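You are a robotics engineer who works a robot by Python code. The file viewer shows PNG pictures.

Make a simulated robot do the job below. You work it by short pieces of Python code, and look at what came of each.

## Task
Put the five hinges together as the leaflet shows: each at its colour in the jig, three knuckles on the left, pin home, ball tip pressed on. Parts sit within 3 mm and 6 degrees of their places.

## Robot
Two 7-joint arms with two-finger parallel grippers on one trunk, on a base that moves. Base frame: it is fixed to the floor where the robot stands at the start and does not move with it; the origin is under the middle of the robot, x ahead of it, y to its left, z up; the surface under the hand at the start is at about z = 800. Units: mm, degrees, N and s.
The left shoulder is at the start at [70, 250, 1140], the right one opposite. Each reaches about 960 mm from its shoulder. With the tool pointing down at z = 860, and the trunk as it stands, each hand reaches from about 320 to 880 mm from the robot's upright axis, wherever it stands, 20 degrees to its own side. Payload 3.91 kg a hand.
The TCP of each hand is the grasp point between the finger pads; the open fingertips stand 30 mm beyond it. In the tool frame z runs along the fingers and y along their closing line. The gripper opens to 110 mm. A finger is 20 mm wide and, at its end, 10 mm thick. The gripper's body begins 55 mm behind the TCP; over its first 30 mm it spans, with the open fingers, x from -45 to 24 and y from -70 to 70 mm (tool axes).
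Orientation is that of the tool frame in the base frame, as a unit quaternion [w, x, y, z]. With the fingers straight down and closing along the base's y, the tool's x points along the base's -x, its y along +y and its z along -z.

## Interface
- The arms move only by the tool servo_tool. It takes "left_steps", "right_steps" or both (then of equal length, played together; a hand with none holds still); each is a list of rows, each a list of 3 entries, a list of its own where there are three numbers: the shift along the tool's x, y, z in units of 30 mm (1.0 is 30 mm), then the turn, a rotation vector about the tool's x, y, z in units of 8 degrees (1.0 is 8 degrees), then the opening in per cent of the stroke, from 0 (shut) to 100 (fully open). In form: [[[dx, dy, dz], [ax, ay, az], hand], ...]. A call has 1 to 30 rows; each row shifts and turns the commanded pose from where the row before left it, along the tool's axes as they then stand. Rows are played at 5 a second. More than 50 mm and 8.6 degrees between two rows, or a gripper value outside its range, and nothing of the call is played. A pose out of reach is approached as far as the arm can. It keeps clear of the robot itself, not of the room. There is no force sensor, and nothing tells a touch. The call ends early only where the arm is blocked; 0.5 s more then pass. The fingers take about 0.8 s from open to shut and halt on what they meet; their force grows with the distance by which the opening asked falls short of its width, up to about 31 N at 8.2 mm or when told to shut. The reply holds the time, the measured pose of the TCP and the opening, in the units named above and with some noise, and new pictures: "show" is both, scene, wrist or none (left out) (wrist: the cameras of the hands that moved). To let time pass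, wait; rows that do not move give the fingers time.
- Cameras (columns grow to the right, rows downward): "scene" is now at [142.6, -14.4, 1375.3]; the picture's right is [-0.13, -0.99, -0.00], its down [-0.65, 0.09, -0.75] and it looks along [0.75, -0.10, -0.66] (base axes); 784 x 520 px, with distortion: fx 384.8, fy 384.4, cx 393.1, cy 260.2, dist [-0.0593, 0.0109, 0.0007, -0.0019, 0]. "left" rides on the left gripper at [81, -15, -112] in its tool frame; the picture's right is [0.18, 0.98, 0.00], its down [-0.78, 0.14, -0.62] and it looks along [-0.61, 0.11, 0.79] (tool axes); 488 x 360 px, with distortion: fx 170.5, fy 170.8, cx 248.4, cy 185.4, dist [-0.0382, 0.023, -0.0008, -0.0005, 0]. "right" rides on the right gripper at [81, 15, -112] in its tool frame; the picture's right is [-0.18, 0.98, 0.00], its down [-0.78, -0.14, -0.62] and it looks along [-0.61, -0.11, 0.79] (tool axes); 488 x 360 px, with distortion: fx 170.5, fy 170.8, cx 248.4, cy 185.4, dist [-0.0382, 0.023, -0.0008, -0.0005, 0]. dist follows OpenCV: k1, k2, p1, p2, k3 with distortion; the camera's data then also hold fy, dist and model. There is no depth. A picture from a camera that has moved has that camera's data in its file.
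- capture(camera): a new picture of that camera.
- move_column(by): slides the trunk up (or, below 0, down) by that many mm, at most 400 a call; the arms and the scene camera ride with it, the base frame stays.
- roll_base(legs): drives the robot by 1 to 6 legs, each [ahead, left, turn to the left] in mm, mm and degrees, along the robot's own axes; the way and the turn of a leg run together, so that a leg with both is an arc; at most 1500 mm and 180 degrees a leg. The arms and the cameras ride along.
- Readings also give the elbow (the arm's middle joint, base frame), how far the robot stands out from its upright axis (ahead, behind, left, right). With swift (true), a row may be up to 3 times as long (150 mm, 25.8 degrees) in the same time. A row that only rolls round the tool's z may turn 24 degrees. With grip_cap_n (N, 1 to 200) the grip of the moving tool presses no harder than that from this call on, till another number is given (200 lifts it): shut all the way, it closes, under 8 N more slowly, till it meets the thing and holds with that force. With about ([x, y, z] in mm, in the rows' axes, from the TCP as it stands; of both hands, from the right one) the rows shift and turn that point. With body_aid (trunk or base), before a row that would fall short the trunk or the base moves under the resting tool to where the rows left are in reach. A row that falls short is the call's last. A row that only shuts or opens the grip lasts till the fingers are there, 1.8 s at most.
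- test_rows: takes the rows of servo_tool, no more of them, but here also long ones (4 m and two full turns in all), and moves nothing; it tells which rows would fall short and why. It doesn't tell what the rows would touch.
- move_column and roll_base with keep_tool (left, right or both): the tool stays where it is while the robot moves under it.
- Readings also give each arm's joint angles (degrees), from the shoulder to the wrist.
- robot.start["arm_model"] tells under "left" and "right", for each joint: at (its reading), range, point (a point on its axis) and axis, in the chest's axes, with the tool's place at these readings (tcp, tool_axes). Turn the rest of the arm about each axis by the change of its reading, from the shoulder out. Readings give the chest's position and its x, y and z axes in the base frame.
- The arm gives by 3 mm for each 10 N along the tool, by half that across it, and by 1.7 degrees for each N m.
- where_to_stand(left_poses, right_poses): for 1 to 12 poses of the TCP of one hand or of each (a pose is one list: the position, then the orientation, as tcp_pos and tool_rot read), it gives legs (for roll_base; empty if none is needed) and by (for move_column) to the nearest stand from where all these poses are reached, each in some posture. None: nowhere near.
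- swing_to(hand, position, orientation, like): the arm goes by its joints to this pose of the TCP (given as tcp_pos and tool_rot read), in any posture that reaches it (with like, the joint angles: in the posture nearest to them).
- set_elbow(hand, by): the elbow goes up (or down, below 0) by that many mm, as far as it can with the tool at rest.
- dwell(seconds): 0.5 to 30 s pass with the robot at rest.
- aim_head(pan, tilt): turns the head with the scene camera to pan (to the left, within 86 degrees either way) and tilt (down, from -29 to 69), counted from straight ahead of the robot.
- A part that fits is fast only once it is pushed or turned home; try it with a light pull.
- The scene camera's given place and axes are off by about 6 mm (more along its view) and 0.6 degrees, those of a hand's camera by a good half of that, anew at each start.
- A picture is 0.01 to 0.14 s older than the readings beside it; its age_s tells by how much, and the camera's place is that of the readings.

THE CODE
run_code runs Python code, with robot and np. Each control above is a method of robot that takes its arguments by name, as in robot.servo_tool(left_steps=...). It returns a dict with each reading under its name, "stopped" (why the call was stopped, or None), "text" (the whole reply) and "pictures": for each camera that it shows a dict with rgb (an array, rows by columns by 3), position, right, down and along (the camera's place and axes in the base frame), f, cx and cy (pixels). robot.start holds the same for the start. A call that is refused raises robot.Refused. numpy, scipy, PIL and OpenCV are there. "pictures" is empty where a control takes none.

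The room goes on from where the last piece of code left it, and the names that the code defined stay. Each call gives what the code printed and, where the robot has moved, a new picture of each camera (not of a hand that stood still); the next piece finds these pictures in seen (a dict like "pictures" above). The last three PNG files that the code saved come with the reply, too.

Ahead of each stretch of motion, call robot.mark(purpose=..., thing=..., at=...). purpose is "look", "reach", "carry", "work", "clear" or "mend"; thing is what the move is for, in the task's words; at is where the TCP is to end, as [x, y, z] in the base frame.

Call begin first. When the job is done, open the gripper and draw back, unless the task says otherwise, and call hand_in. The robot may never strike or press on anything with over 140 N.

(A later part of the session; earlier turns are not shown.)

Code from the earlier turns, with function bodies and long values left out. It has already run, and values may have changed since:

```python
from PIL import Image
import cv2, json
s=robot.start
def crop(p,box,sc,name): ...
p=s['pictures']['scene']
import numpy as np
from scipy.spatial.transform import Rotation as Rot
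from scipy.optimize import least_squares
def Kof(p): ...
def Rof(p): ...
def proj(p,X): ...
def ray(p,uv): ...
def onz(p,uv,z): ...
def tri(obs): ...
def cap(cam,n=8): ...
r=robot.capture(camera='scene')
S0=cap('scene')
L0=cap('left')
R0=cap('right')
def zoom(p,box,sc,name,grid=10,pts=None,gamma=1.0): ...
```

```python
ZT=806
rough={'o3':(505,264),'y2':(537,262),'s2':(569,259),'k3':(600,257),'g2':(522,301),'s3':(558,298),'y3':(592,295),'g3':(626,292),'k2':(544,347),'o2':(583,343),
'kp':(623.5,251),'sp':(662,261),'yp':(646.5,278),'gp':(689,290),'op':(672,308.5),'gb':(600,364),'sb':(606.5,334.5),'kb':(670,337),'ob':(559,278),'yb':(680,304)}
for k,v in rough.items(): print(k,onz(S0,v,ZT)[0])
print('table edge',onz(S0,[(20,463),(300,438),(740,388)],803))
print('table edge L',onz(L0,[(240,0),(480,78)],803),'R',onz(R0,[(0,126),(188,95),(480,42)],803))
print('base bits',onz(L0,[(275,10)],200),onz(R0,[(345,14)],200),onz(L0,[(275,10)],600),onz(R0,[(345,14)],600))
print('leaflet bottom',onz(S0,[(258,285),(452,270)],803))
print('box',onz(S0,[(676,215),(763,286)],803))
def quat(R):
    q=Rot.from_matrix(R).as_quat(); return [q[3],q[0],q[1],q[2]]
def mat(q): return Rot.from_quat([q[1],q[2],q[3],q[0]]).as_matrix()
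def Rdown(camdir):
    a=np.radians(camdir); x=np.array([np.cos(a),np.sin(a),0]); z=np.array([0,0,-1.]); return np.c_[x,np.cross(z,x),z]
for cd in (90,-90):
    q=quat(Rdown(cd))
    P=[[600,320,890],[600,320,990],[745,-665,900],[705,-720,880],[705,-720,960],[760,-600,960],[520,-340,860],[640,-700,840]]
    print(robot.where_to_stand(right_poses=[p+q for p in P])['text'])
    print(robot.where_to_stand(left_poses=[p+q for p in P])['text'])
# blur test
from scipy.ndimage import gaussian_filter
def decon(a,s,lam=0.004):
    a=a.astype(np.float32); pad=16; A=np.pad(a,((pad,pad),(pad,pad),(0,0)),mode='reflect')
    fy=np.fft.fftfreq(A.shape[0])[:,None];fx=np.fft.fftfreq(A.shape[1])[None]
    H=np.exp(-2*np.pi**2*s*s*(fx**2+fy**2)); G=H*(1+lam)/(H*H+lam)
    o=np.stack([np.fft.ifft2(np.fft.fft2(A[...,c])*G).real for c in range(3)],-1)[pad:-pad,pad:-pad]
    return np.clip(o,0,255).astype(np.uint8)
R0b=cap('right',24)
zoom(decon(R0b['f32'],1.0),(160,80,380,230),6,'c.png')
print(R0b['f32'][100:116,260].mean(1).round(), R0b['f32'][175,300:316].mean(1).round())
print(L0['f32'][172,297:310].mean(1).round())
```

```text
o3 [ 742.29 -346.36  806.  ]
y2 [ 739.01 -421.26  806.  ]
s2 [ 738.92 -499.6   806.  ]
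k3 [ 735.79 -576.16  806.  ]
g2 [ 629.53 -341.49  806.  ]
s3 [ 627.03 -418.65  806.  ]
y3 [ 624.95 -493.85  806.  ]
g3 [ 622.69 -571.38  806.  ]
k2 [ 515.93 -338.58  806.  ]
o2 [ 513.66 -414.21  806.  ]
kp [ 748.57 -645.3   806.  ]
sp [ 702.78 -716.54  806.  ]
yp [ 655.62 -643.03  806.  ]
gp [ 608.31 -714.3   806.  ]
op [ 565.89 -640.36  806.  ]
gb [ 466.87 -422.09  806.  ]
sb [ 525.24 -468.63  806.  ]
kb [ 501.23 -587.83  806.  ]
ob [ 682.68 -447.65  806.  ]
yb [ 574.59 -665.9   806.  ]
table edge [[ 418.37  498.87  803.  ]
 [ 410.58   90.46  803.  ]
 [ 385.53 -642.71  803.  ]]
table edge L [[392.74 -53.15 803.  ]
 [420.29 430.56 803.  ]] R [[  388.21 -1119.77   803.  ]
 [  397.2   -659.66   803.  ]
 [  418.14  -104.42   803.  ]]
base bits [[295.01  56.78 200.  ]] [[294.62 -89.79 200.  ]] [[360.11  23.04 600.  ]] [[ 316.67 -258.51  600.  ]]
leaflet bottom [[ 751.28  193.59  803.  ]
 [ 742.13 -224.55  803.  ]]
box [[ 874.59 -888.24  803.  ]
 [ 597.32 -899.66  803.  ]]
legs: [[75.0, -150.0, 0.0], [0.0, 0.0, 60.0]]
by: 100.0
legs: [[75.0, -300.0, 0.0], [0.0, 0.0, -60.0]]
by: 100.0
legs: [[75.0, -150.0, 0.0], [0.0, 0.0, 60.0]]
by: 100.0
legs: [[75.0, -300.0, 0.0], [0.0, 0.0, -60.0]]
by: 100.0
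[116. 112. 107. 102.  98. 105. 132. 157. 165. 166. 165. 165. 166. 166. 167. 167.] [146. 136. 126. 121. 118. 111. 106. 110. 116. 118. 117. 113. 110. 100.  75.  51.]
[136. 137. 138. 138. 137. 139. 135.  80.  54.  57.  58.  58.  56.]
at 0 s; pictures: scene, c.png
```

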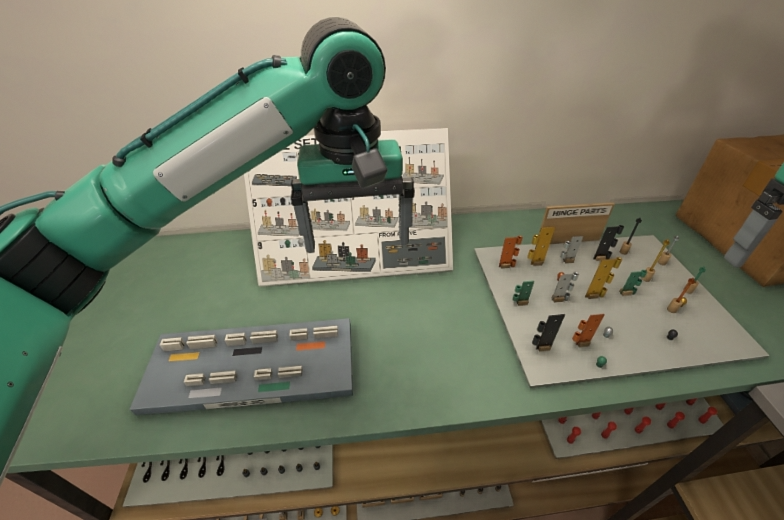

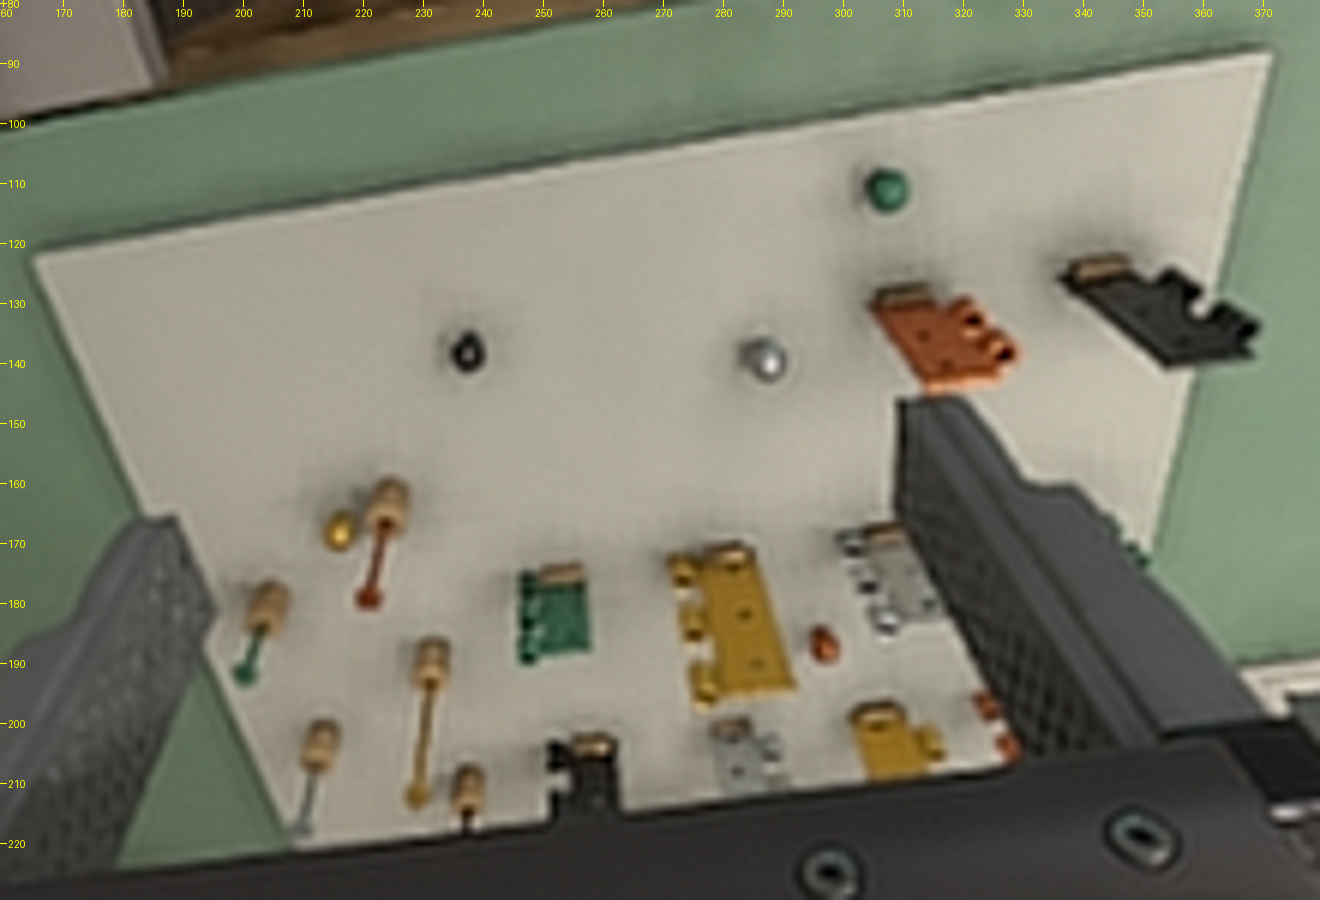

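```python
AM=robot.start['arm_model']
def fk(side,q):
    m=AM[side]; T=np.eye(4); pts=[]
    for i in range(7):
        a=np.array(m['axis'][i]);a=a/np.linalg.norm(a);p=np.array(m['point'][i])
        pts.append(T[:3,:3]@p+T[:3,3])
        R=Rot.from_rotvec(a*np.radians(q[i]-m['at'][i])).as_matrix()
        M=np.eye(4);M[:3,:3]=R;M[:3,3]=p-R@p;T=T@M
    return T[:3,:3]@np.array(m['tcp'])+T[:3,3], T[:3,:3]@np.array(m['tool_axes']).T, np.array(pts)
def ik(side,P,R,q0,w=0.002):
    rg=np.array(AM[side]['range']); q0=np.clip(q0,rg[:,0]+2.1,rg[:,1]-2.1)
    def f(q):
        p,r,_=fk(side,q); return np.r_[p-P,300*Rot.from_matrix(r@R.T).as_rotvec(),w*(q-q0)]
    o=least_squares(f,q0,bounds=(rg[:,0]+2,rg[:,1]-2)); return o.x,np.linalg.norm(o.fun[:6])
def Rz(a): return Rot.from_euler('z',a,degrees=True).as_matrix()
P=[[600,320,880],[600,320,990],[600,60,880],[520,260,870],[520,130,870],[748,-645,900],[705,-720,880],[705,-720,960],[736,-576,960],[742,-346,900],[516,-340,880],[467,-422,840],[608,-714,860]]
for (bx,by,h,zc) in [(70,0,0,1140),(50,-30,20,1140),(50,-30,30,1140)]:
  for cd in (90,-90):
    print(bx,by,h,zc,cd)
    q=np.array(AM['right']['at']); q[6]+= 90 if cd==90 else -90
    for p in P:
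        pc=Rz(-h)@(np.array(p)-[bx,by,zc]); q1,e=ik('right',pc,Rz(-h)@Rdown(cd),q)
        print('  ',p,q1.round(),round(e,1))
zoom(L0,(200,0,360,60),6,'a.png');zoom(R0b,(150,0,488,110),4,'b.png')
```

```text
70 0 0 1140 90
   [600, 320, 880] [-64. 145.  64. 123. 103. -41. 170.] 403.6
   [600, 320, 990] [-64. 145.  73. 121. 107. -47. 170.] 378.0
   [600, 60, 880] [-64. 145.  58. 120. 100. -50. 167.] 188.9
   [520, 260, 870] [-64. 145.  63. 127. 104. -42. 170.] 345.7
   [520, 130, 870] [-64. 145.  60. 126. 102. -47. 170.] 236.5
   [748, -645, 900] [  65.   47.  -36.   43.   53. -100.   75.] 0.0
   [705, -720, 880] [ 63.  51. -34.  37.  53. -96.  66.] 0.0
   [705, -720, 960] [-64. 137.  -0.  40. 162. -71.  57.] 1.8
   [736, -576, 960] [-62. 131.  33.  61. 125. -71.  87.] 0.0
   [742, -346, 900] [-64. 145.  35.  80. 122. -58. 115.] 0.9
   [516, -340, 880] [-49. 124.  26. 124.  94. -56. 144.] 0.0
   [467, -422, 840] [  2.  73. -12. 125.  71. -92. 127.] 0.0
   [608, -714, 860] [ 36.  65. -22.  65.  65. -97.  76.] 0.0
70 0 0 1140 -90
   [600, 320, 880] [-64. 145.  65. 124. 101. -41.  -7.] 403.4
   [600, 320, 990] [-64. 145.  73. 122. 106. -47.  -7.] 377.8
   [600, 60, 880] [-64. 145.  58. 120. 100. -50. -13.] 188.8
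   [520, 260, 870] [-64. 145.  64. 129.  99. -43.  -2.] 344.6
   [520, 130, 870] [-64. 145.  60. 128.  97. -47.  -3.] 235.4
   [748, -645, 900] [  65.   47.  -36.   43.   53. -100. -105.] 0.0
   [705, -720, 880] [  64.   51.  -34.   37.   53.  -96. -114.] 0.0
   [705, -720, 960] [ -64.  137.   -0.   40.  162.  -71. -123.] 1.9
   [736, -576, 960] [-62. 131.  33.  61. 125. -71. -93.] 0.0
   [742, -346, 900] [-64. 145.  35.  80. 122. -58. -65.] 0.8
   [516, -340, 880] [-49. 124.  26. 124.  94. -56. -36.] 0.0
   [467, -422, 840] [  2.  73. -12. 125.  71. -92. -53.] 0.0
   [608, -714, 860] [  36.   65.  -22.   65.   65.  -97. -104.] 0.0
50 -30 20 1140 90
   [600, 320, 880] [-64. 145.  58. 111. 110. -45. 170.] 285.0
   [600, 320, 990] [-64. 145.  67. 107. 112. -55. 170.] 257.7
   [600, 60, 880] [-64. 145.  49. 111. 107. -54. 170.] 75.2
   [520, 260, 870] [-64. 145.  56. 115. 112. -46. 170.] 242.5
   [520, 130, 870] [-64. 145.  52. 116. 110. -50. 170.] 142.1
   [748, -645, 900] [ 24.  77. -12.  60.  73. -95.  84.] 0.0
   [705, -720, 880] [  2.  84.  -4.  55.  86. -86.  75.] 0.0
   [705, -720, 960] [ -4.  88.   9.  56.  86. -93.  76.] 0.0
   [736, -576, 960] [  21.   81.   -8.   75.   78. -100.   96.] 0.0
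   [742, -346, 900] [  34.   62.  -21.   93.   67. -107.  123.] 0.0
   [516, -340, 880] [  6. 109. -32. 134.  87. -59. 148.] 0.0
   [467, -422, 840] [ 10. 119. -56. 133.  83. -39. 139.] 0.0
   [608, -714, 860] [-34.  65.  50.  75.  67. -98.  77.] 0.0
50 -30 20 1140 -90
   [600, 320, 880] [-64. 145.  59. 113. 103. -46.   1.] 283.0
   [600, 320, 990] [-64. 145.  68. 110. 107. -55.  -0.] 255.2
   [600, 60, 880] [-64. 145.  50. 113. 102. -54.  -2.] 71.3
   [520, 260, 870] [-64. 145.  58. 120. 100. -47.   8.] 236.0
   [520, 130, 870] [-64. 145.  54. 122.  98. -51.   9.] 130.4
   [748, -645, 900] [ 24.  77. -12.  60.  73. -95. -96.] 0.0
   [705, -720, 880] [   2.   84.   -4.   55.   86.  -86. -105.] 0.0
   [705, -720, 960] [  -4.   88.    9.   56.   86.  -93. -104.] 0.0
   [736, -576, 960] [  21.   81.   -8.   75.   78. -100.  -84.] 0.0
   [742, -346, 900] [  34.   62.  -21.   93.   67. -107.  -57.] 0.0
   [516, -340, 880] [ -27.   64.   27.  134.   72. -104.  -40.] 0.0
   [467, -422, 840] [ 10. 119. -56. 133.  83. -39. -41.] 0.0
   [608, -714, 860] [ -34.   65.   50.   75.   67.  -98. -103.] 0.0
50 -30 30 1140 90
   [600, 320, 880] [-64. 145.  53. 105. 114. -48. 170.] 208.9
   [600, 320, 990] [-64. 145.  64. 101. 115. -60. 170.] 180.9
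   [600, 60, 880] [-60. 145.  39. 109. 112. -51. 170.] 37.8
   [520, 260, 870] [-64. 145.  51. 110. 116. -48. 170.] 179.3
   [520, 130, 870] [-64. 145.  46. 112. 114. -50. 170.] 99.3
   [748, -645, 900] [-27.  72.  48.  63.  67. -99.  80.] 0.0
   [705, -720, 880] [-36.  70.  58.  56.  65. -97.  69.] 0.0
   [705, -720, 960] [ 26. 110. -64.  57. 125. -72.  67.] 0.0
   [736, -576, 960] [ -23.   70.   52.   78.   64. -112.   90.] 0.0
   [742, -346, 900] [-13.  81.  14.  99.  81. -92. 127.] 0.0
   [516, -340, 880] [ 17. 124. -58. 137.  89. -42. 145.] 0.0
   [467, -422, 840] [ 18. 128. -79. 135.  82. -28. 136.] 0.0
   [608, -714, 860] [ 32. 115. -88.  75. 134. -51.  65.] 0.0
50 -30 30 1140 -90
   [600, 320, 880] [-64. 145.  55. 109. 104. -49.   4.] 203.9
   [600, 320, 990] [-64. 145.  66. 105. 108. -61.   4.] 174.1
   [600, 60, 880] [-64. 145.  44. 112. 101. -55.   5.] 0.0
   [520, 260, 870] [-64. 145.  55. 117. 100. -50.  14.] 164.3
   [520, 130, 870] [-64. 145.  50. 121.  97. -53.  17.] 63.8
   [748, -645, 900] [ -27.   72.   48.   63.   67.  -99. -100.] 0.0
   [705, -720, 880] [ -36.   70.   58.   56.   65.  -97. -111.] 0.0
   [705, -720, 960] [  26.  110.  -64.   57.  125.  -72. -113.] 0.0
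   [736, -576, 960] [ -23.   70.   52.   78.   64. -112.  -90.] 0.0
   [742, -346, 900] [-13.  81.  14.  99.  81. -92. -53.] 0.0
   [516, -340, 880] [ -40.   47.   50.  137.   68. -113.  -49.] 0.0
   [467, -422, 840] [ 18. 128. -79. 135.  82. -28. -44.] 0.0
   [608, -714, 860] [  32.  115.  -88.   75.  134.  -51. -116.] 0.0
at 0 s; pictures: a.png, b.png
```

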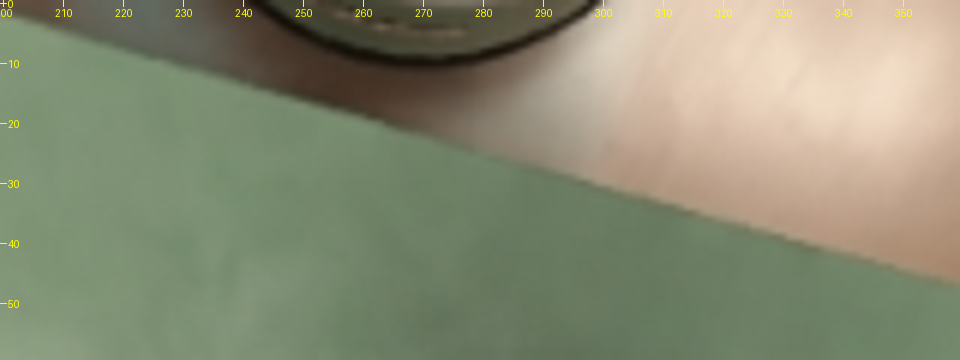

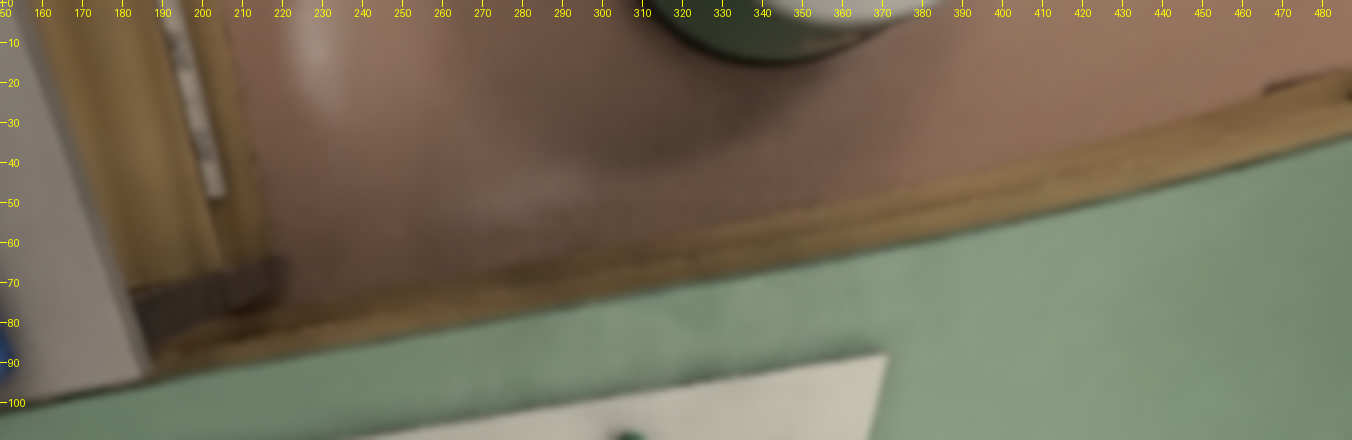

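```python
def best_ik(side,pc,R,seeds):
    out=[]
    rg=np.array(AM[side]['range'])
    for s0 in seeds:
        q,e=ik(side,pc,R,np.array(s0,float))
        out.append((e,q))
    ok=[(np.min(np.minimum(q-rg[:,0],rg[:,1]-q)),q) for e,q in out if e<0.5]
    if ok: m,q=max(ok,key=lambda t:t[0]); return q,0,m
    e,q=min(out,key=lambda t:t[0]); return q,e,0
P=[[600,320,880],[600,320,990],[600,60,880],[520,260,870],[520,130,870],[748,-645,900],[705,-720,880],[705,-720,960],[742,-346,900],[516,-340,880],[467,-422,840],[608,-714,860]]
for (bx,by,h,zc) in [(70,0,0,1140),(60,0,20,1140),(50,-30,30,1140),(50,-80,45,1140)]:
  for cd in (90,-90):
    print(bx,by,h,zc,cd)
    j7=120 if cd==90 else -50
    for p in P:
        pc=Rz(-h)@(np.array(p)-[bx,by,zc]); q1,e,m=best_ik('right',pc,Rz(-h)@Rdown(cd),[[90,20,-80,70,90,-90,j7],[80,50,-70,90,90,-90,j7]])
        print('  ',p,q1.round(),round(e,1),round(m), (Rz(h)@fk('right',q1)[2][3]+[bx,by,zc]).round())
```

```text
299. 1029.]
   [520, 260, 870] [  56.  -21.  -67.   74.   48. -110.  170.] 3.2 0 [447. -88. 946.]
   [520, 130, 870] [ 122.  -17. -135.   96.  132.  -41.  170.] 0 2 [ 462. -114. 1332.]
   [748, -645, 900] [ 82.  53. -84.  43.  87. -87.  79.] 0 28 [ 389. -557. 1111.]
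   [705, -720, 880] [ 80.  57. -83.  37.  88. -85.  70.] 0 30 [ 366. -573. 1104.]
   [705, -720, 960] [ 88.  58. -84.  39.  86. -92.  71.] 0 23 [ 363. -578. 1137.]
   [742, -346, 900] [ 82.  47. -85.  80.  85. -88. 123.] 0 27 [ 420. -528. 1105.]
   [516, -340, 880] [ 69.  71. -78. 124.  80. -87. 142.] 0 20 [ 275. -620. 1093.]
   [467, -422, 840] [ 75.  85. -94. 125.  78. -75. 132.] 0 19 [ 187. -645. 1127.]
   [608, -714, 860] [ 76.  75. -87.  66.  91. -80.  80.] 0 35 [ 253. -630. 1115.]
70 0 0 1140 -90
   [600, 320, 880] [ 81. -21. -90.  58.  81. -84. -11.] 40.8 0 [ 498.  -86. 1085.]
   [600, 320, 990] [ 95. -21. -90.  58.  95. -87. -11.] 39.9 0 [ 501.  -86. 1172.]
   [600, 60, 880] [ 80.  11. -89.  93.  81. -90.  -8.] 0 25 [ 528. -303. 1076.]
   [520, 260, 870] [ 79. -17. -91.  73.  80. -89.   1.] 0 6 [ 506. -110. 1072.]
   [520, 130, 870] [ 78.   2. -90.  96.  79. -90.   4.] 0 25 [ 529. -240. 1062.]
   [748, -645, 900] [  82.   53.  -84.   43.   87.  -87. -101.] 0 28 [ 389. -557. 1111.]
   [705, -720, 880] [  80.   57.  -83.   37.   88.  -85. -110.] 0 30 [ 366. -573. 1104.]
   [705, -720, 960] [  88.   58.  -84.   39.   86.  -92. -109.] 0 23 [ 363. -578. 1137.]
   [742, -346, 900] [ 82.  47. -86.  80.  85. -88. -57.] 0 27 [ 420. -528. 1106.]
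   [516, -340, 880] [ 69.  71. -78. 124.  80. -87. -38.] 0 20 [ 275. -620. 1093.]
   [467, -422, 840] [ 75.  85. -94. 125.  78. -75. -48.] 0 19 [ 187. -645. 1127.]
   [608, -714, 860] [  76.   75.  -87.   65.   91.  -80. -100.] 0 35 [ 253. -630. 1115.]
60 0 20 1140 90
   [600, 320, 880] [  63.   -7.  -59.   67.   51. -107.  170.] 0 2 [523. -29. 974.]
   [600, 320, 990] [ 115.   -7. -124.   68.  130.  -69.  170.] 0 2 [ 524.  -23. 1298.]
   [600, 60, 880] [  51.   29.  -51.  108.   61. -113.  170.] 11.3 0 [ 537. -280.  925.]
   [520, 260, 870] [  49.   -2.  -53.   88.   42. -113.  170.] 39.1 0 [490. -77. 891.]
   [520, 130, 870] [  44.   18.  -51.  109.   51. -113.  170.] 53.1 0 [ 504. -218.  873.]
   [748, -645, 900] [ 80.  86. -88.  57.  94. -83.  81.] 0 32 [ 388. -567. 1134.]
   [705, -720, 880] [ 77.  89. -91.  49.  99. -79.  70.] 0 36 [ 370. -576. 1135.]
   [705, -720, 960] [ 76.  90. -74.  51.  89. -91.  71.] 0 24 [ 362. -579. 1142.]
   [742, -346, 900] [ 81.  79. -87.  94.  88. -84. 125.] 0 31 [ 430. -543. 1127.]
   [516, -340, 880] [ 79. 104. -95. 133.  81. -77. 140.] 0 11 [ 272. -605. 1154.]
   [467, -422, 840] [  76.  117. -103.  132.   78.  -67.  127.] 0 12 [ 182. -608. 1177.]
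   [608, -714, 860] [ 74. 104. -95.  71. 101. -72.  75.] 0 43 [ 272. -605. 1161.]
60 0 20 1140 -90
   [600, 320, 880] [ 81.  -1. -88.  67.  82. -88.  -2.] 0 22 [ 569.  -49. 1083.]
   [600, 320, 990] [ 91.  -1. -85.  68.  89. -95.  -1.] 0 20 [ 573.  -48. 1148.]
   [600, 60, 880] [ 78.  37. -87. 109.  80. -89.   1.] 0 26 [ 589. -310. 1077.]
   [520, 260, 870] [ 78.   7. -88.  91.  79. -90.  13.] 0 25 [ 585. -105. 1063.]
   [520, 130, 870] [ 76.  26. -87. 111.  78. -91.  15.] 0 24 [ 598. -232. 1057.]
   [748, -645, 900] [ 80.  86. -88.  57.  94. -83. -99.] 0 32 [ 388. -567. 1134.]
   [705, -720, 880] [  77.   89.  -91.   49.   99.  -79. -110.] 0 36 [ 370. -576. 1135.]
   [705, -720, 960] [  76.   90.  -74.   51.   89.  -91. -109.] 0 24 [ 362. -579. 1142.]
   [742, -346, 900] [ 81.  79. -87.  94.  88. -84. -55.] 0 31 [ 430. -543. 1127.]
   [516, -340, 880] [ 79. 104. -95. 133.  81. -77. -40.] 0 11 [ 271. -605. 1154.]
   [467, -422, 840] [  75.  117. -102.  132.   78.  -67.  -53.] 0 12 [ 183. -608. 1178.]
   [608, -714, 860] [  74.  104.  -95.   71.  101.  -72. -105.] 0 43 [ 272. -605. 1160.]
50 -30 30 1140 90
   [600, 320, 880] [  59.   -0.  -49.   71.   44. -112.  170.] 0 2 [526. -21. 947.]
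   [600, 320, 990] [ 119.   -1. -134.   72.  136.  -65.  170.] 0 2 [ 527.  -13. 1324.]
   [600, 60, 880] [  44.   36.  -42.  111.   60. -113.  170.] 24.3 0 [ 553. -284.  914.]
   [520, 260, 870] [  46.    4.  -46.   90.   40. -113.  170.] 50.5 0 [500. -76. 877.]
   [520, 130, 870] [ 122.   13. -145.  107.  131.  -42.  170.] 55.4 0 [ 565. -111. 1339.]
   [748, -645, 900] [ 74. 100. -88.  63.  99. -79.  83.] 0 36 [ 389. -579. 1156.]
   [705, -720, 880] [ 77. 103. -96.  56. 104. -76.  71.] 0 39 [ 370. -587. 1155.]
   [705, -720, 960] [ 79. 105. -83.  57.  95. -88.  73.] 0 27 [ 358. -591. 1160.]
   [742, -346, 900] [ 71.  92. -80.  99.  89. -82. 128.] 0 33 [ 440. -554. 1143.]
   [516, -340, 880] [ 80. 116. -98. 137.  81. -75. 142.] 0 7 [ 280. -608. 1167.]
   [467, -422, 840] [  75.  129. -106.  135.   77.  -64.  127.] 0 9 [ 191. -606. 1195.]
   [608, -714, 860] [  83.  117. -103.   75.   98.  -73.   76.] 0 30 [ 269. -610. 1158.]
50 -30 30 1140 -90
   [600, 320, 880] [ 81.   9. -87.  71.  82. -89.   2.] 0 26 [ 593.  -50. 1082.]
   [600, 320, 990] [ 90.   9. -84.  72.  89. -95.   3.] 0 20 [ 597.  -49. 1146.]
   [600, 60, 880] [ 78.  47. -86. 112.  81. -89.   5.] 0 26 [ 615. -310. 1082.]
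   [520, 260, 870] [ 78.  16. -87.  93.  79. -90.  17.] 0 25 [ 608. -100. 1063.]
   [520, 130, 870] [ 76.  34. -86. 114.  78. -91.  19.] 0 24 [ 623. -226. 1060.]
   [748, -645, 900] [ 74. 100. -88.  63.  99. -79. -97.] 0 36 [ 389. -579. 1156.]
   [705, -720, 880] [  77.  103.  -97.   56.  103.  -76. -109.] 0 39 [ 370. -587. 1155.]
   [705, -720, 960] [  79.  105.  -83.   57.   94.  -88. -107.] 0 27 [ 358. -591. 1159.]
   [742, -346, 900] [ 71.  92. -80.  99.  89. -82. -52.] 0 33 [ 440. -554. 1143.]
   [516, -340, 880] [ 79. 116. -98. 137.  81. -75. -38.] 0 7 [ 280. -608. 1168.]
   [467, -422, 840] [  75.  129. -106.  135.   77.  -64.  -53.] 0 9 [ 193. -606. 1199.]
   [608, -714, 860] [  83.  118. -103.   75.   98.  -73. -104.] 0 29 [ 269. -610. 1157.]
50 -80 45 1140 90
   [600, 320, 880] [  54.   10.  -38.   75.   40. -113.  170.] 18.5 0 [548. -16. 923.]
   [600, 320, 990] [ 124.    8. -145.   77.  143.  -61.  170.] 8.0 0 [ 545.   -2. 1349.]
   [600, 60, 880] [  28.   44.  -24.  117.   58. -113.  170.] 44.7 0 [ 575. -291.  893.]
   [520, 260, 870] [ 117.   12. -145.   90.  139.  -48.  170.] 62.5 0 [ 574.   -3. 1305.]
   [520, 130, 870] [  26.   29.  -26.  118.   44. -113.  170.] 82.3 0 [ 525. -222.  831.]
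   [748, -645, 900] [ 85. 121. -98.  72.  96. -80.  85.] 0 26 [ 387. -592. 1155.]
   [705, -720, 880] [  90.  125. -102.   64.   95.  -79.   74.] 0 22 [ 361. -599. 1136.]
   [705, -720, 960] [ 90. 126. -89.  65.  89. -92.  74.] 0 21 [ 355. -600. 1140.]
   [742, -346, 900] [ 75. 111. -88. 107.  92. -77. 130.] 0 36 [ 454. -563. 1175.]
   [516, -340, 880] [ 116.  145. -112.  142.   72. -102.  134.] 3.3 0 [ 246. -581.  996.]
   [467, -422, 840] [  64.  145. -112.  139.   75.  -49.  130.] 0 2 [ 242. -585. 1275.]
   [608, -714, 860] [  90.  139. -104.   81.   92.  -76.   76.] 0 8 [ 264. -609. 1137.]
50 -80 45 1140 -90
   [600, 320, 880] [ 80.  24. -86.  77.  82. -89.   8.] 0 26 [ 635.  -49. 1082.]
   [600, 320, 990] [ 90.  24. -84.  78.  89. -96.   9.] 0 19 [ 638.  -47. 1142.]
   [600, 60, 880] [ 77.  61. -86. 118.  81. -86.  12.] 0 26 [ 658. -305. 1096.]
   [520, 260, 870] [ 77.  30. -85.  98.  79. -90.  23.] 0 25 [ 646.  -88. 1065.]
   [520, 130, 870] [ 75.  47. -85. 119.  78. -89.  26.] 0 25 [ 666. -210. 1069.]
   [748, -645, 900] [ 85. 121. -98.  72.  96. -80. -95.] 0 26 [ 387. -592. 1154.]
   [705, -720, 880] [  90.  125. -102.   64.   95.  -80. -106.] 0 22 [ 361. -599. 1135.]
   [705, -720, 960] [  90.  126.  -89.   65.   89.  -92. -106.] 0 21 [ 355. -600. 1140.]
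   [742, -346, 900] [ 75. 111. -88. 107.  92. -77. -50.] 0 36 [ 454. -563. 1175.]
   [516, -340, 880] [ 116.  145. -112.  142.   72. -102.  -46.] 3.3 0 [ 246. -581.  997.]
   [467, -422, 840] [  64.  145. -112.  139.   75.  -49.  -50.] 0 2 [ 242. -585. 1275.]
   [608, -714, 860] [  90.  139. -104.   81.   92.  -76. -104.] 0 8 [ 263. -609. 1137.]
at 0 s; pictures: none, as the robot has not moved
```

```python
import pickle,time
P_=np.array([robot.capture(camera='right')['pictures']['right']['position'] for i in range(6)]);print(P_.std(0),P_.mean(0))
P_=np.array([robot.capture(camera='scene')['pictures']['scene']['position'] for i in range(6)]);print(P_.std(0))
robot.mark(purpose='reach',thing='hinge parts and jig',at=[640,-342,1100])
r=robot.roll_base(legs=[[55,0,20]])
print(r['text'])
r=robot.aim_head(pan=-28,tilt=45)
print(r['text'])
LAST=r
```

```text
[0. 0. 0.] [ 350.5 -517.4 1213.8]
[0. 0. 0.]
clock: 1.6
left_tcp_pos: [563.1, 182.8, 1095.6]
left_tool_rot: [-0.001, -0.175, 0.985, 0.002]
left_gripper_width: 110.1
left_joint angles: [86.9, 12.1, -64.2, 94.5, 88.7, -115.3, 81.3]
left_elbow: [380.4, 465.4, 1125.7]
right_tcp_pos: [642.3, -342.5, 1100.3]
right_tool_rot: [0.0, -0.176, 0.984, 0.002]
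right_gripper_width: 110.1
right_joint angles: [4.8, 99.7, 11.3, 109.2, 104.7, -101.7, 21.2]
right_elbow: [356.3, -566.5, 1213.6]
trunk travel left (down, up): [-575.0, 365.0]
robot x, y, heading: [52.4, 10.2, 20.4]
stands out: [582.0, 290.0, 387.0, 721.0]
chest position: [57.2, 7.0, 1139.4]
chest axes: [[0.938, 0.3467, -0.0021], [-0.3467, 0.938, 0.0028], [0.0029, -0.0019, 1.0]]
head pan, tilt: [-7.6, 40.9]
clock: 2.8
left_tcp_pos: [564.7, 182.4, 1093.0]
left_tool_rot: [-0.001, -0.175, 0.985, 0.001]
left_gripper_width: 110.1
left_joint angles: [86.9, 12.1, -64.2, 94.4, 88.7, -115.3, 81.3]
left_elbow: [380.1, 465.7, 1128.0]
right_tcp_pos: [642.7, -340.4, 1101.1]
right_tool_rot: [-0.001, -0.176, 0.984, 0.001]
right_gripper_width: 110.1
right_joint angles: [4.5, 99.9, 11.4, 109.1, 104.8, -101.5, 21.2]
right_elbow: [352.3, -563.9, 1214.2]
trunk travel left (down, up): [-575.0, 365.0]
robot x, y, heading: [52.4, 10.2, 20.3]
stands out: [584.0, 290.0, 388.0, 720.0]
chest position: [56.5, 7.9, 1139.6]
chest axes: [[0.9382, 0.346, -0.0033], [-0.346, 0.9382, 0.0019], [0.0038, -0.0006, 1.0]]
head pan, tilt: [-27.9, 44.9]
at 3 s; pictures: scene, right, left
```

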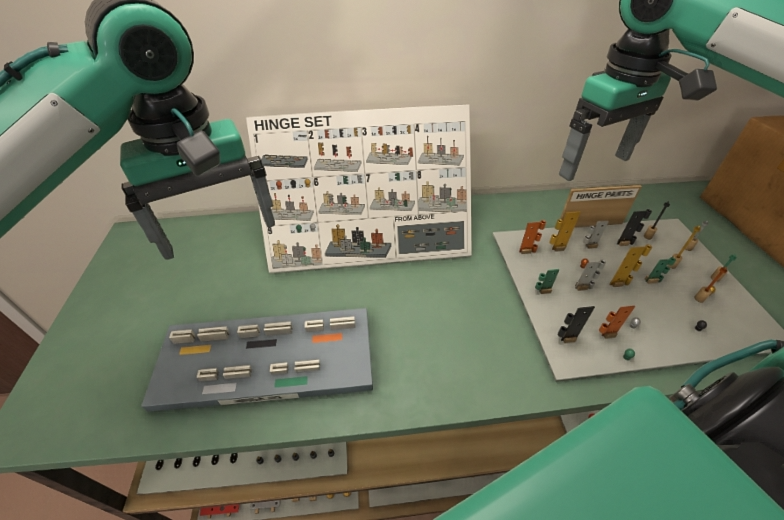

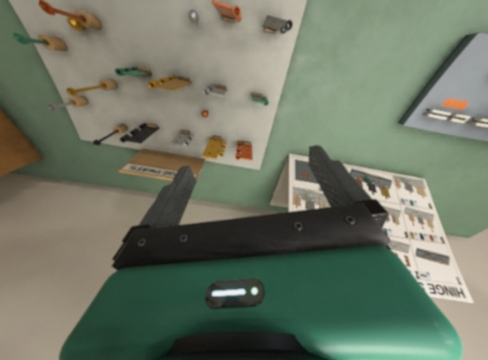

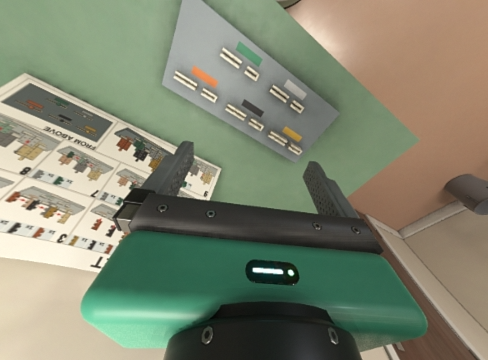

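```python
S1=cap('scene',16);L1=cap('left',12);R1=cap('right',16)
def rectify(p,quad,W,H,img=None):
    M=cv2.getPerspectiveTransform(np.float32([[0,0],[W,0],[W,H],[0,H]]),np.float32(quad))
    return cv2.warpPerspective(p['rgb'] if img is None else img,M,(W,H),flags=cv2.INTER_CUBIC|cv2.WARP_INVERSE_MAP)
Image.fromarray(rectify(S1,[(247,118),(469,104),(470,255),(268,272)],1500,1150,decon(S1['f32'],0.5,0.02))).save('a.png')
zoom(decon(L1['f32'],0.5,0.02)[::-1,::-1].copy(),(488-230,360-275,488,360-70),6,'b.png',grid=0)
zoom(decon(R1['f32'],1.0),(0,0,310,190),5,'c.png')
print(S1['position'],R1['position'])
```

```text
[ 190.9   14.6 1369.2] [ 563.3 -354.4 1213.1]
at 3 s; pictures: a.png, b.png, c.png
```

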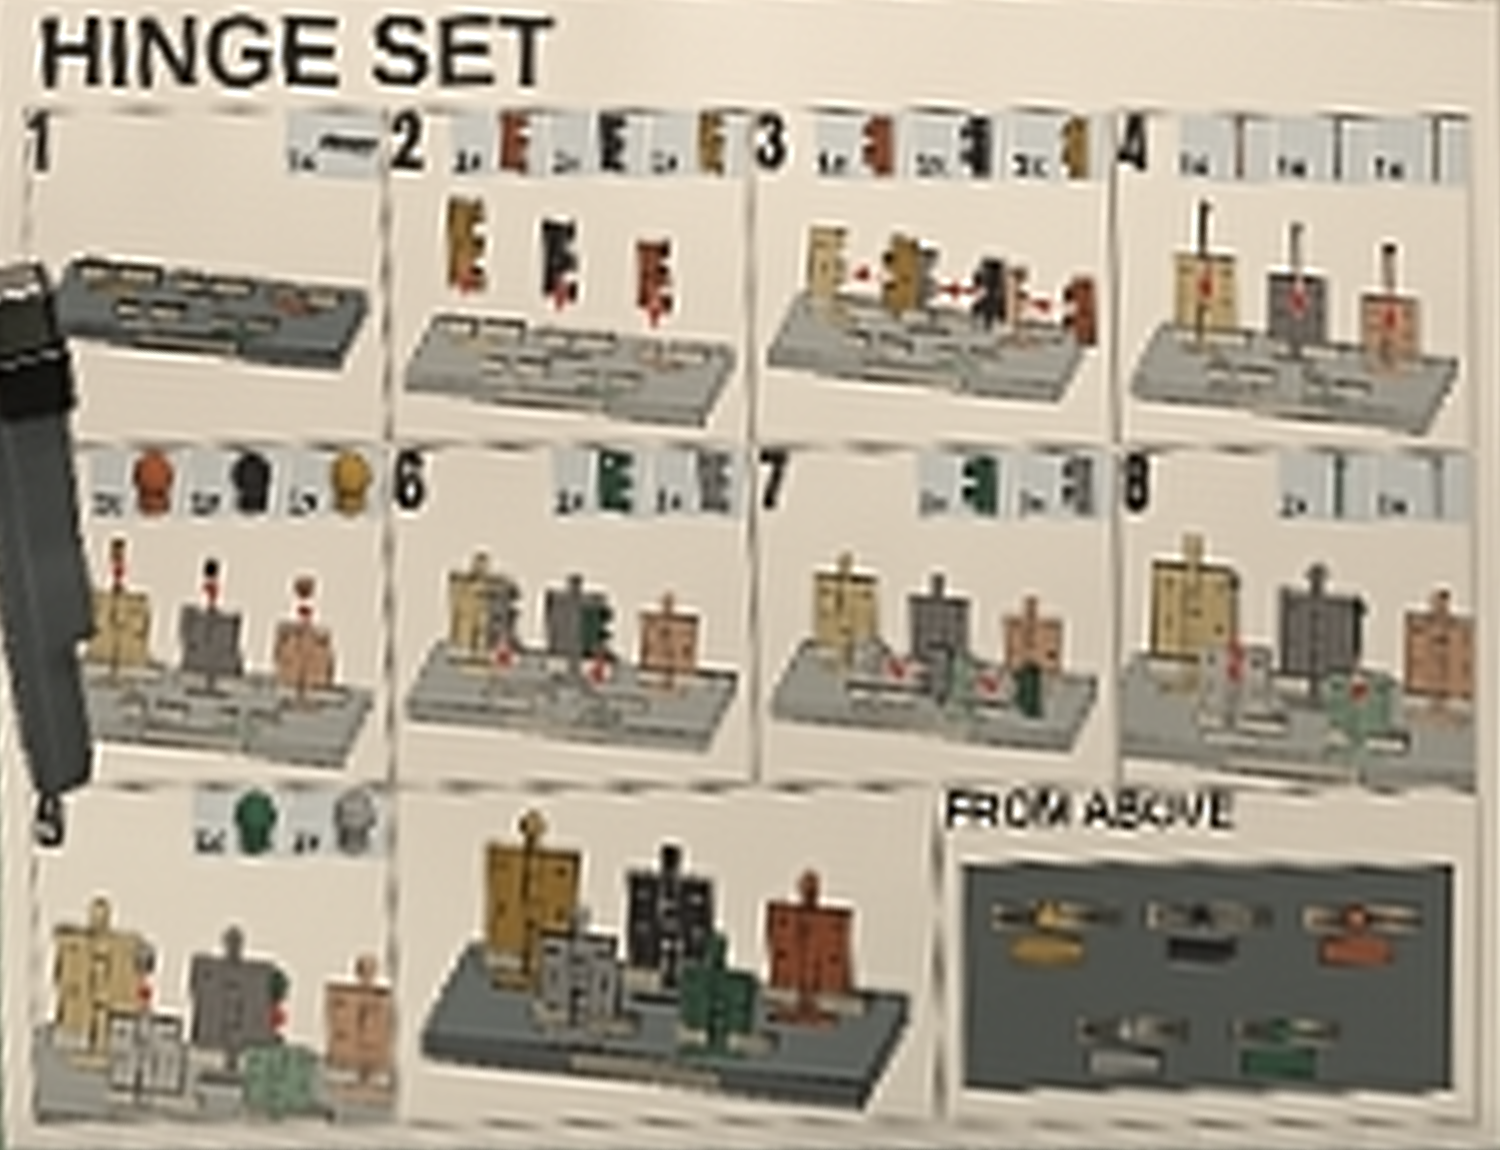

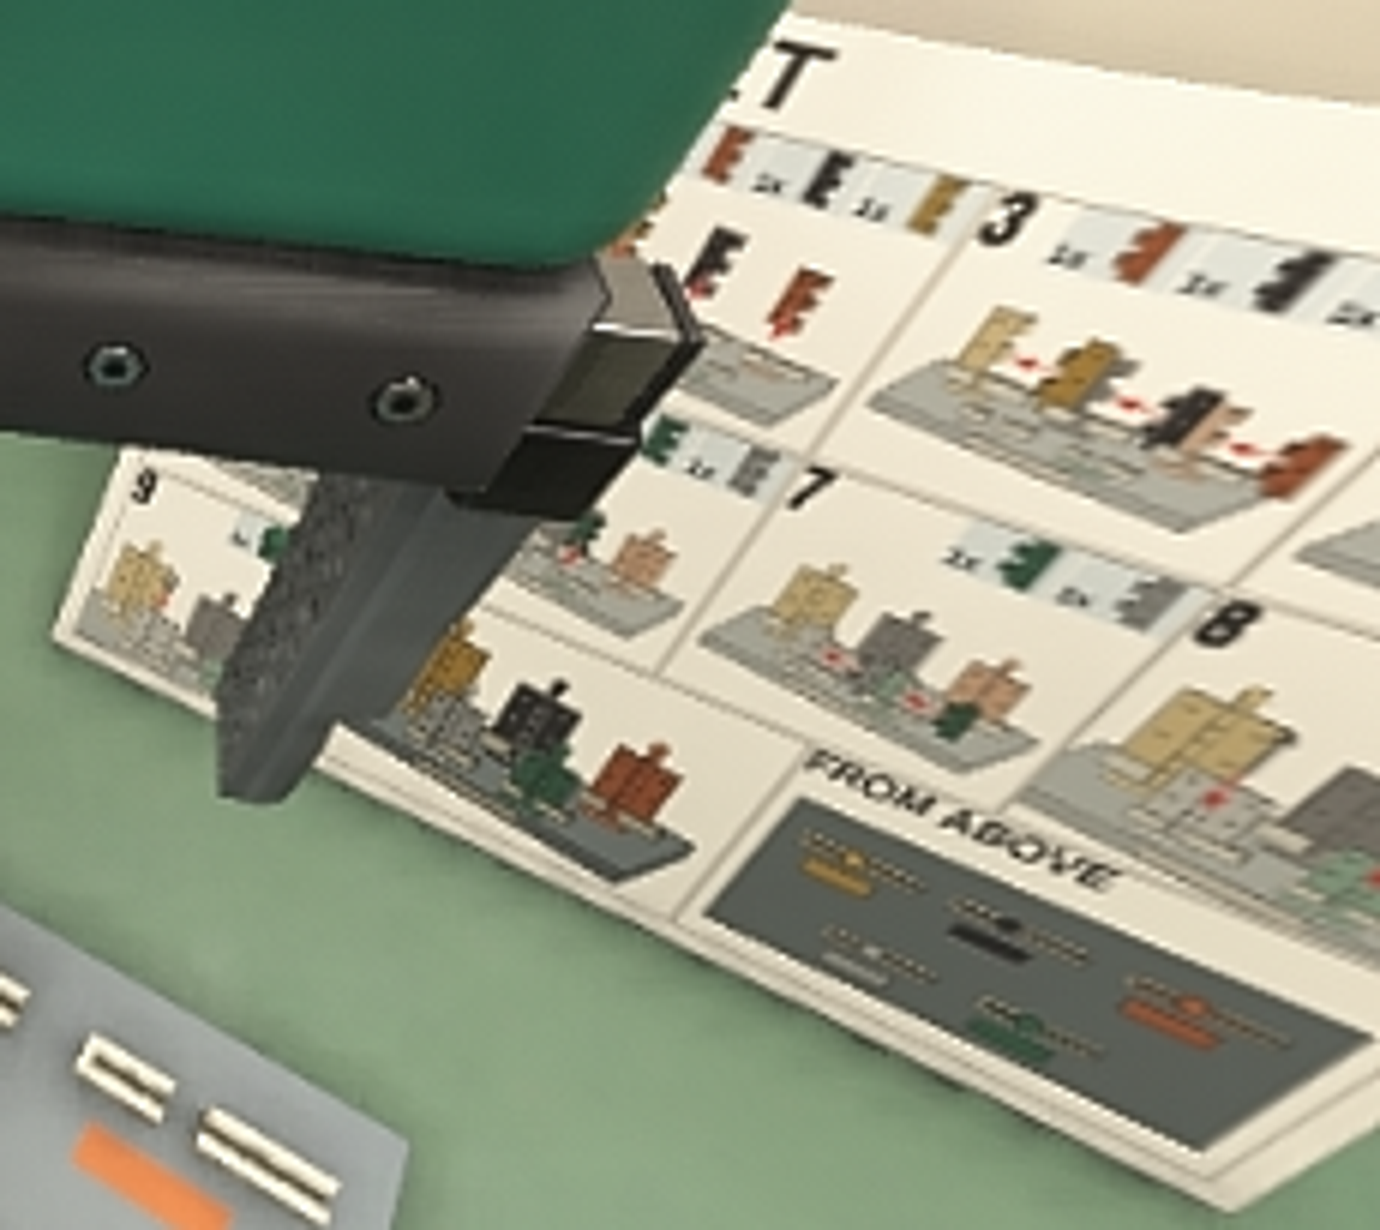

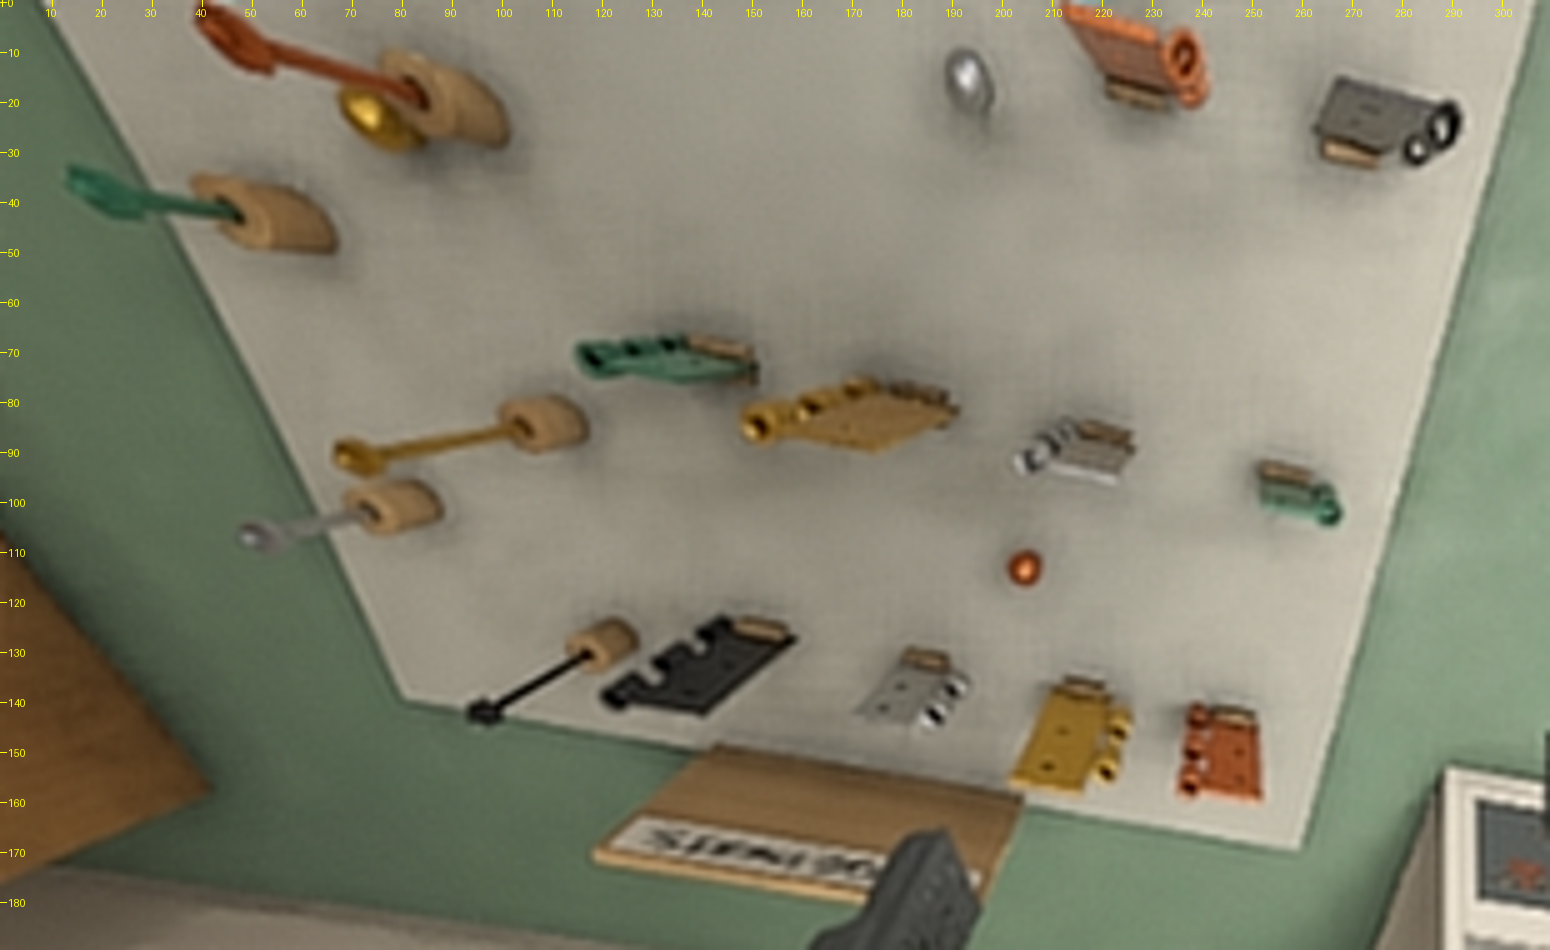

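```python
from scipy.spatial.transform import Slerp
CMD={'left':(np.array([564.0,182.6,1094.3]),mat([-0.001,-0.175,0.985,0.0015])),
     'right':(np.array([642.5,-341.4,1100.7]),mat([-0.0005,-0.176,0.984,0.0015]))}
GRIP={'left':100.,'right':100.}
def pct(mm): return float(np.clip(mm/110*100,0,100))
def path(p0,R0,wps,R1,vmax=45,v0=12,v1=10,acc=14,blend=25,nmin=1,n=None):
    pts=[np.array(p0,float)]+[np.array(w,float) for w in wps]
    dense=[pts[0]]
    for i in range(1,len(pts)-1):
        a,b,c=pts[i-1],pts[i],pts[i+1]
        bl=blend[i-1] if hasattr(blend,'__len__') else blend
        la=np.linalg.norm(b-a);lc=np.linalg.norm(c-b)
        ra=min(bl,la*.5);rc=min(bl,lc*.5)
        A=b+(a-b)/max(la,1e-9)*ra;C=b+(c-b)/max(lc,1e-9)*rc
        for t in np.linspace(0,1,12): dense.append((1-t)**2*A+2*t*(1-t)*b+t*t*C)
    dense.append(pts[-1]);dense=np.array(dense)
    s=np.r_[0,np.cumsum(np.linalg.norm(np.diff(dense,axis=0),axis=1))];L=s[-1]
    ang=np.degrees(Rot.from_matrix(R0.T@R1).magnitude())
    N=max(nmin,int(np.ceil(ang/7.0))) if n is None else n
    while True:
        k=np.arange(N);v=np.minimum(vmax,np.minimum(v0+acc*k,v1+acc*k[::-1])).astype(float)
        if v.sum()>=L or n is not None: break
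        N+=1
    u=np.cumsum(v)/v.sum()
    P=np.stack([np.interp(u*L,s,dense[:,j]) for j in range(3)],1) if L>1e-9 else np.repeat(dense[-1:],N,0)
    ur=(np.arange(N)+1)/N if ang*np.max(np.diff(np.r_[0,u]))>8.3 else u
    Rs=Slerp([0,1],Rot.from_matrix([R0,R1]))(np.clip(ur,0,1)).as_matrix()
    return P,Rs
def torows(p0,R0,P,Rs,G):
    rows=[];p=p0;R=R0
    for q,Q,g in zip(P,Rs,G):
        rows.append([[float(x) for x in R.T@(q-p)/30],[float(x) for x in np.degrees(Rot.from_matrix(R.T@Q).as_rotvec())/8],float(g)]);p=q;R=Q
    return rows
def plan(side,wps,R1=None,grip=None,gfrom=0,**kw):
    p0,R0=CMD[side]; R1=R0 if R1 is None else R1
    P,Rs=path(p0,R0,wps,R1,**kw); N=len(P)
    g1=GRIP[side] if grip is None else pct(grip)
    G=[GRIP[side] if i<gfrom else g1 for i in range(N)]
    return torows(p0,R0,P,Rs,G),(P[-1],Rs[-1]),G[-1]
LOG=[]
def report(r,side='right'):
    p=np.array(r[side+'_tcp_pos']);R=mat(r[side+'_tool_rot'])
    e=np.degrees(Rot.from_matrix(R@CMD[side][1].T).as_rotvec())
    print(f"t={r['clock']} {side} cmd {CMD[side][0]} read-cmd {p-CMD[side][0]} rot {e} w={r[side+'_gripper_width']} elbow {r[side+'_elbow']} chest z {r['chest position'][2]} q {r[side+' joint angles'] if side+' joint angles' in r else r[side+'_joint angles']} stopped={r['stopped']}")
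    LOG.append((r['clock'],side,CMD[side][0].copy(),CMD[side][1].copy(),p,R,r[side+'_gripper_width']))
def go(wps,R1=None,grip=None,side='right',extra={},**kw):
    global LAST
    rows,c,g=plan(side,wps,R1,grip,**kw)
    r=robot.servo_tool(**{side+'_steps':rows},**extra)
    CMD[side]=c;GRIP[side]=g;LAST=r;report(r,side)
    if r['stopped']: print(r['text'])
    return r
zl=np.array([0.3,-0.94,-0.17]);zl/=np.linalg.norm(zl);xl=np.array([0,0,1.])-zl*zl[2];xl/=np.linalg.norm(xl)
RL=np.c_[xl,np.cross(zl,xl),zl]
rl,cl,gl=plan('left',[[520,400,1060],[490,450,900]],RL,blend=100)
print(len(rl))
rr,cr,gr=plan('right',[[742,-346,1040],[742,-346,950]],Rdown(-91.5),30,blend=60,n=len(rl))
print(robot.test_rows(left_steps=rl,right_steps=rr)['text'])
```

```text
17
every row is in reach
at 3 s; pictures: scene
```

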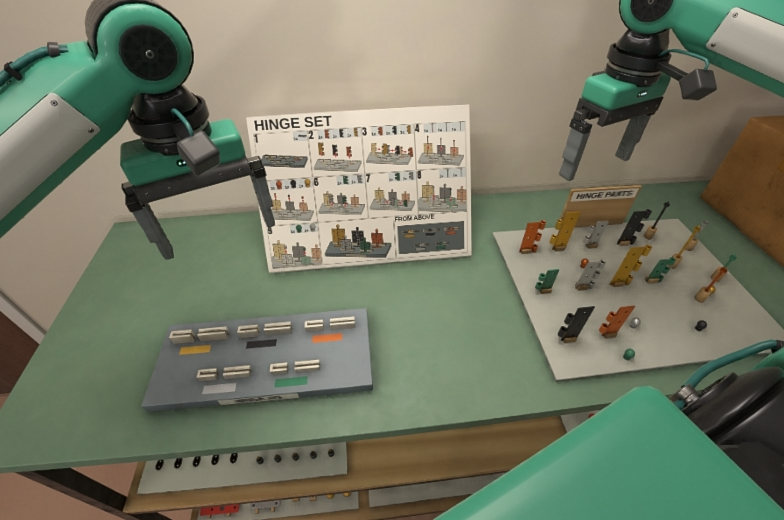

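```python
robot.mark(purpose='reach',thing='orange three-knuckle leaf',at=[742,-346,950])
r=robot.servo_tool(left_steps=rl,right_steps=rr)
CMD['left']=cl;CMD['right']=cr;GRIP['right']=gr;LAST=r
report(r,'left');report(r,'right')
R2=cap('right',16);L2=cap('left',12);S2=cap('scene',12)
print(R2['position'],R2['age_s'])
zoom(decon(R2['f32'],1.0),(0,0,488,240),3.2,'a.png',grid=20)
zoom(L2,(120,80,380,220),6,'b.png')
```

```text
t=7.4 left cmd [490. 450. 900.] read-cmd [-0.4  1.6  0.8] rot [-0.07 -0.08  0.02] w=110.1 elbow [59.6, 620.2, 951.7] chest z 1141.2 q [34.3, 55.4, -41.1, 89.8, 142.2, -70.8, 91.8] stopped=None
t=7.4 right cmd [ 742. -346.  950.] read-cmd [-1.9  0.4  0.9] rot [-0.16  0.16  0.04] w=29.8 elbow [426.3, -521.2, 1242.3] chest z 1141.2 q [-35.6, 109.4, 21.5, 94.8, 104.8, -73.7, -56.2] stopped=None
[ 724.1 -425.8 1063.7] 0.1
at 7 s; pictures: scene, right, left, a.png, b.png
```

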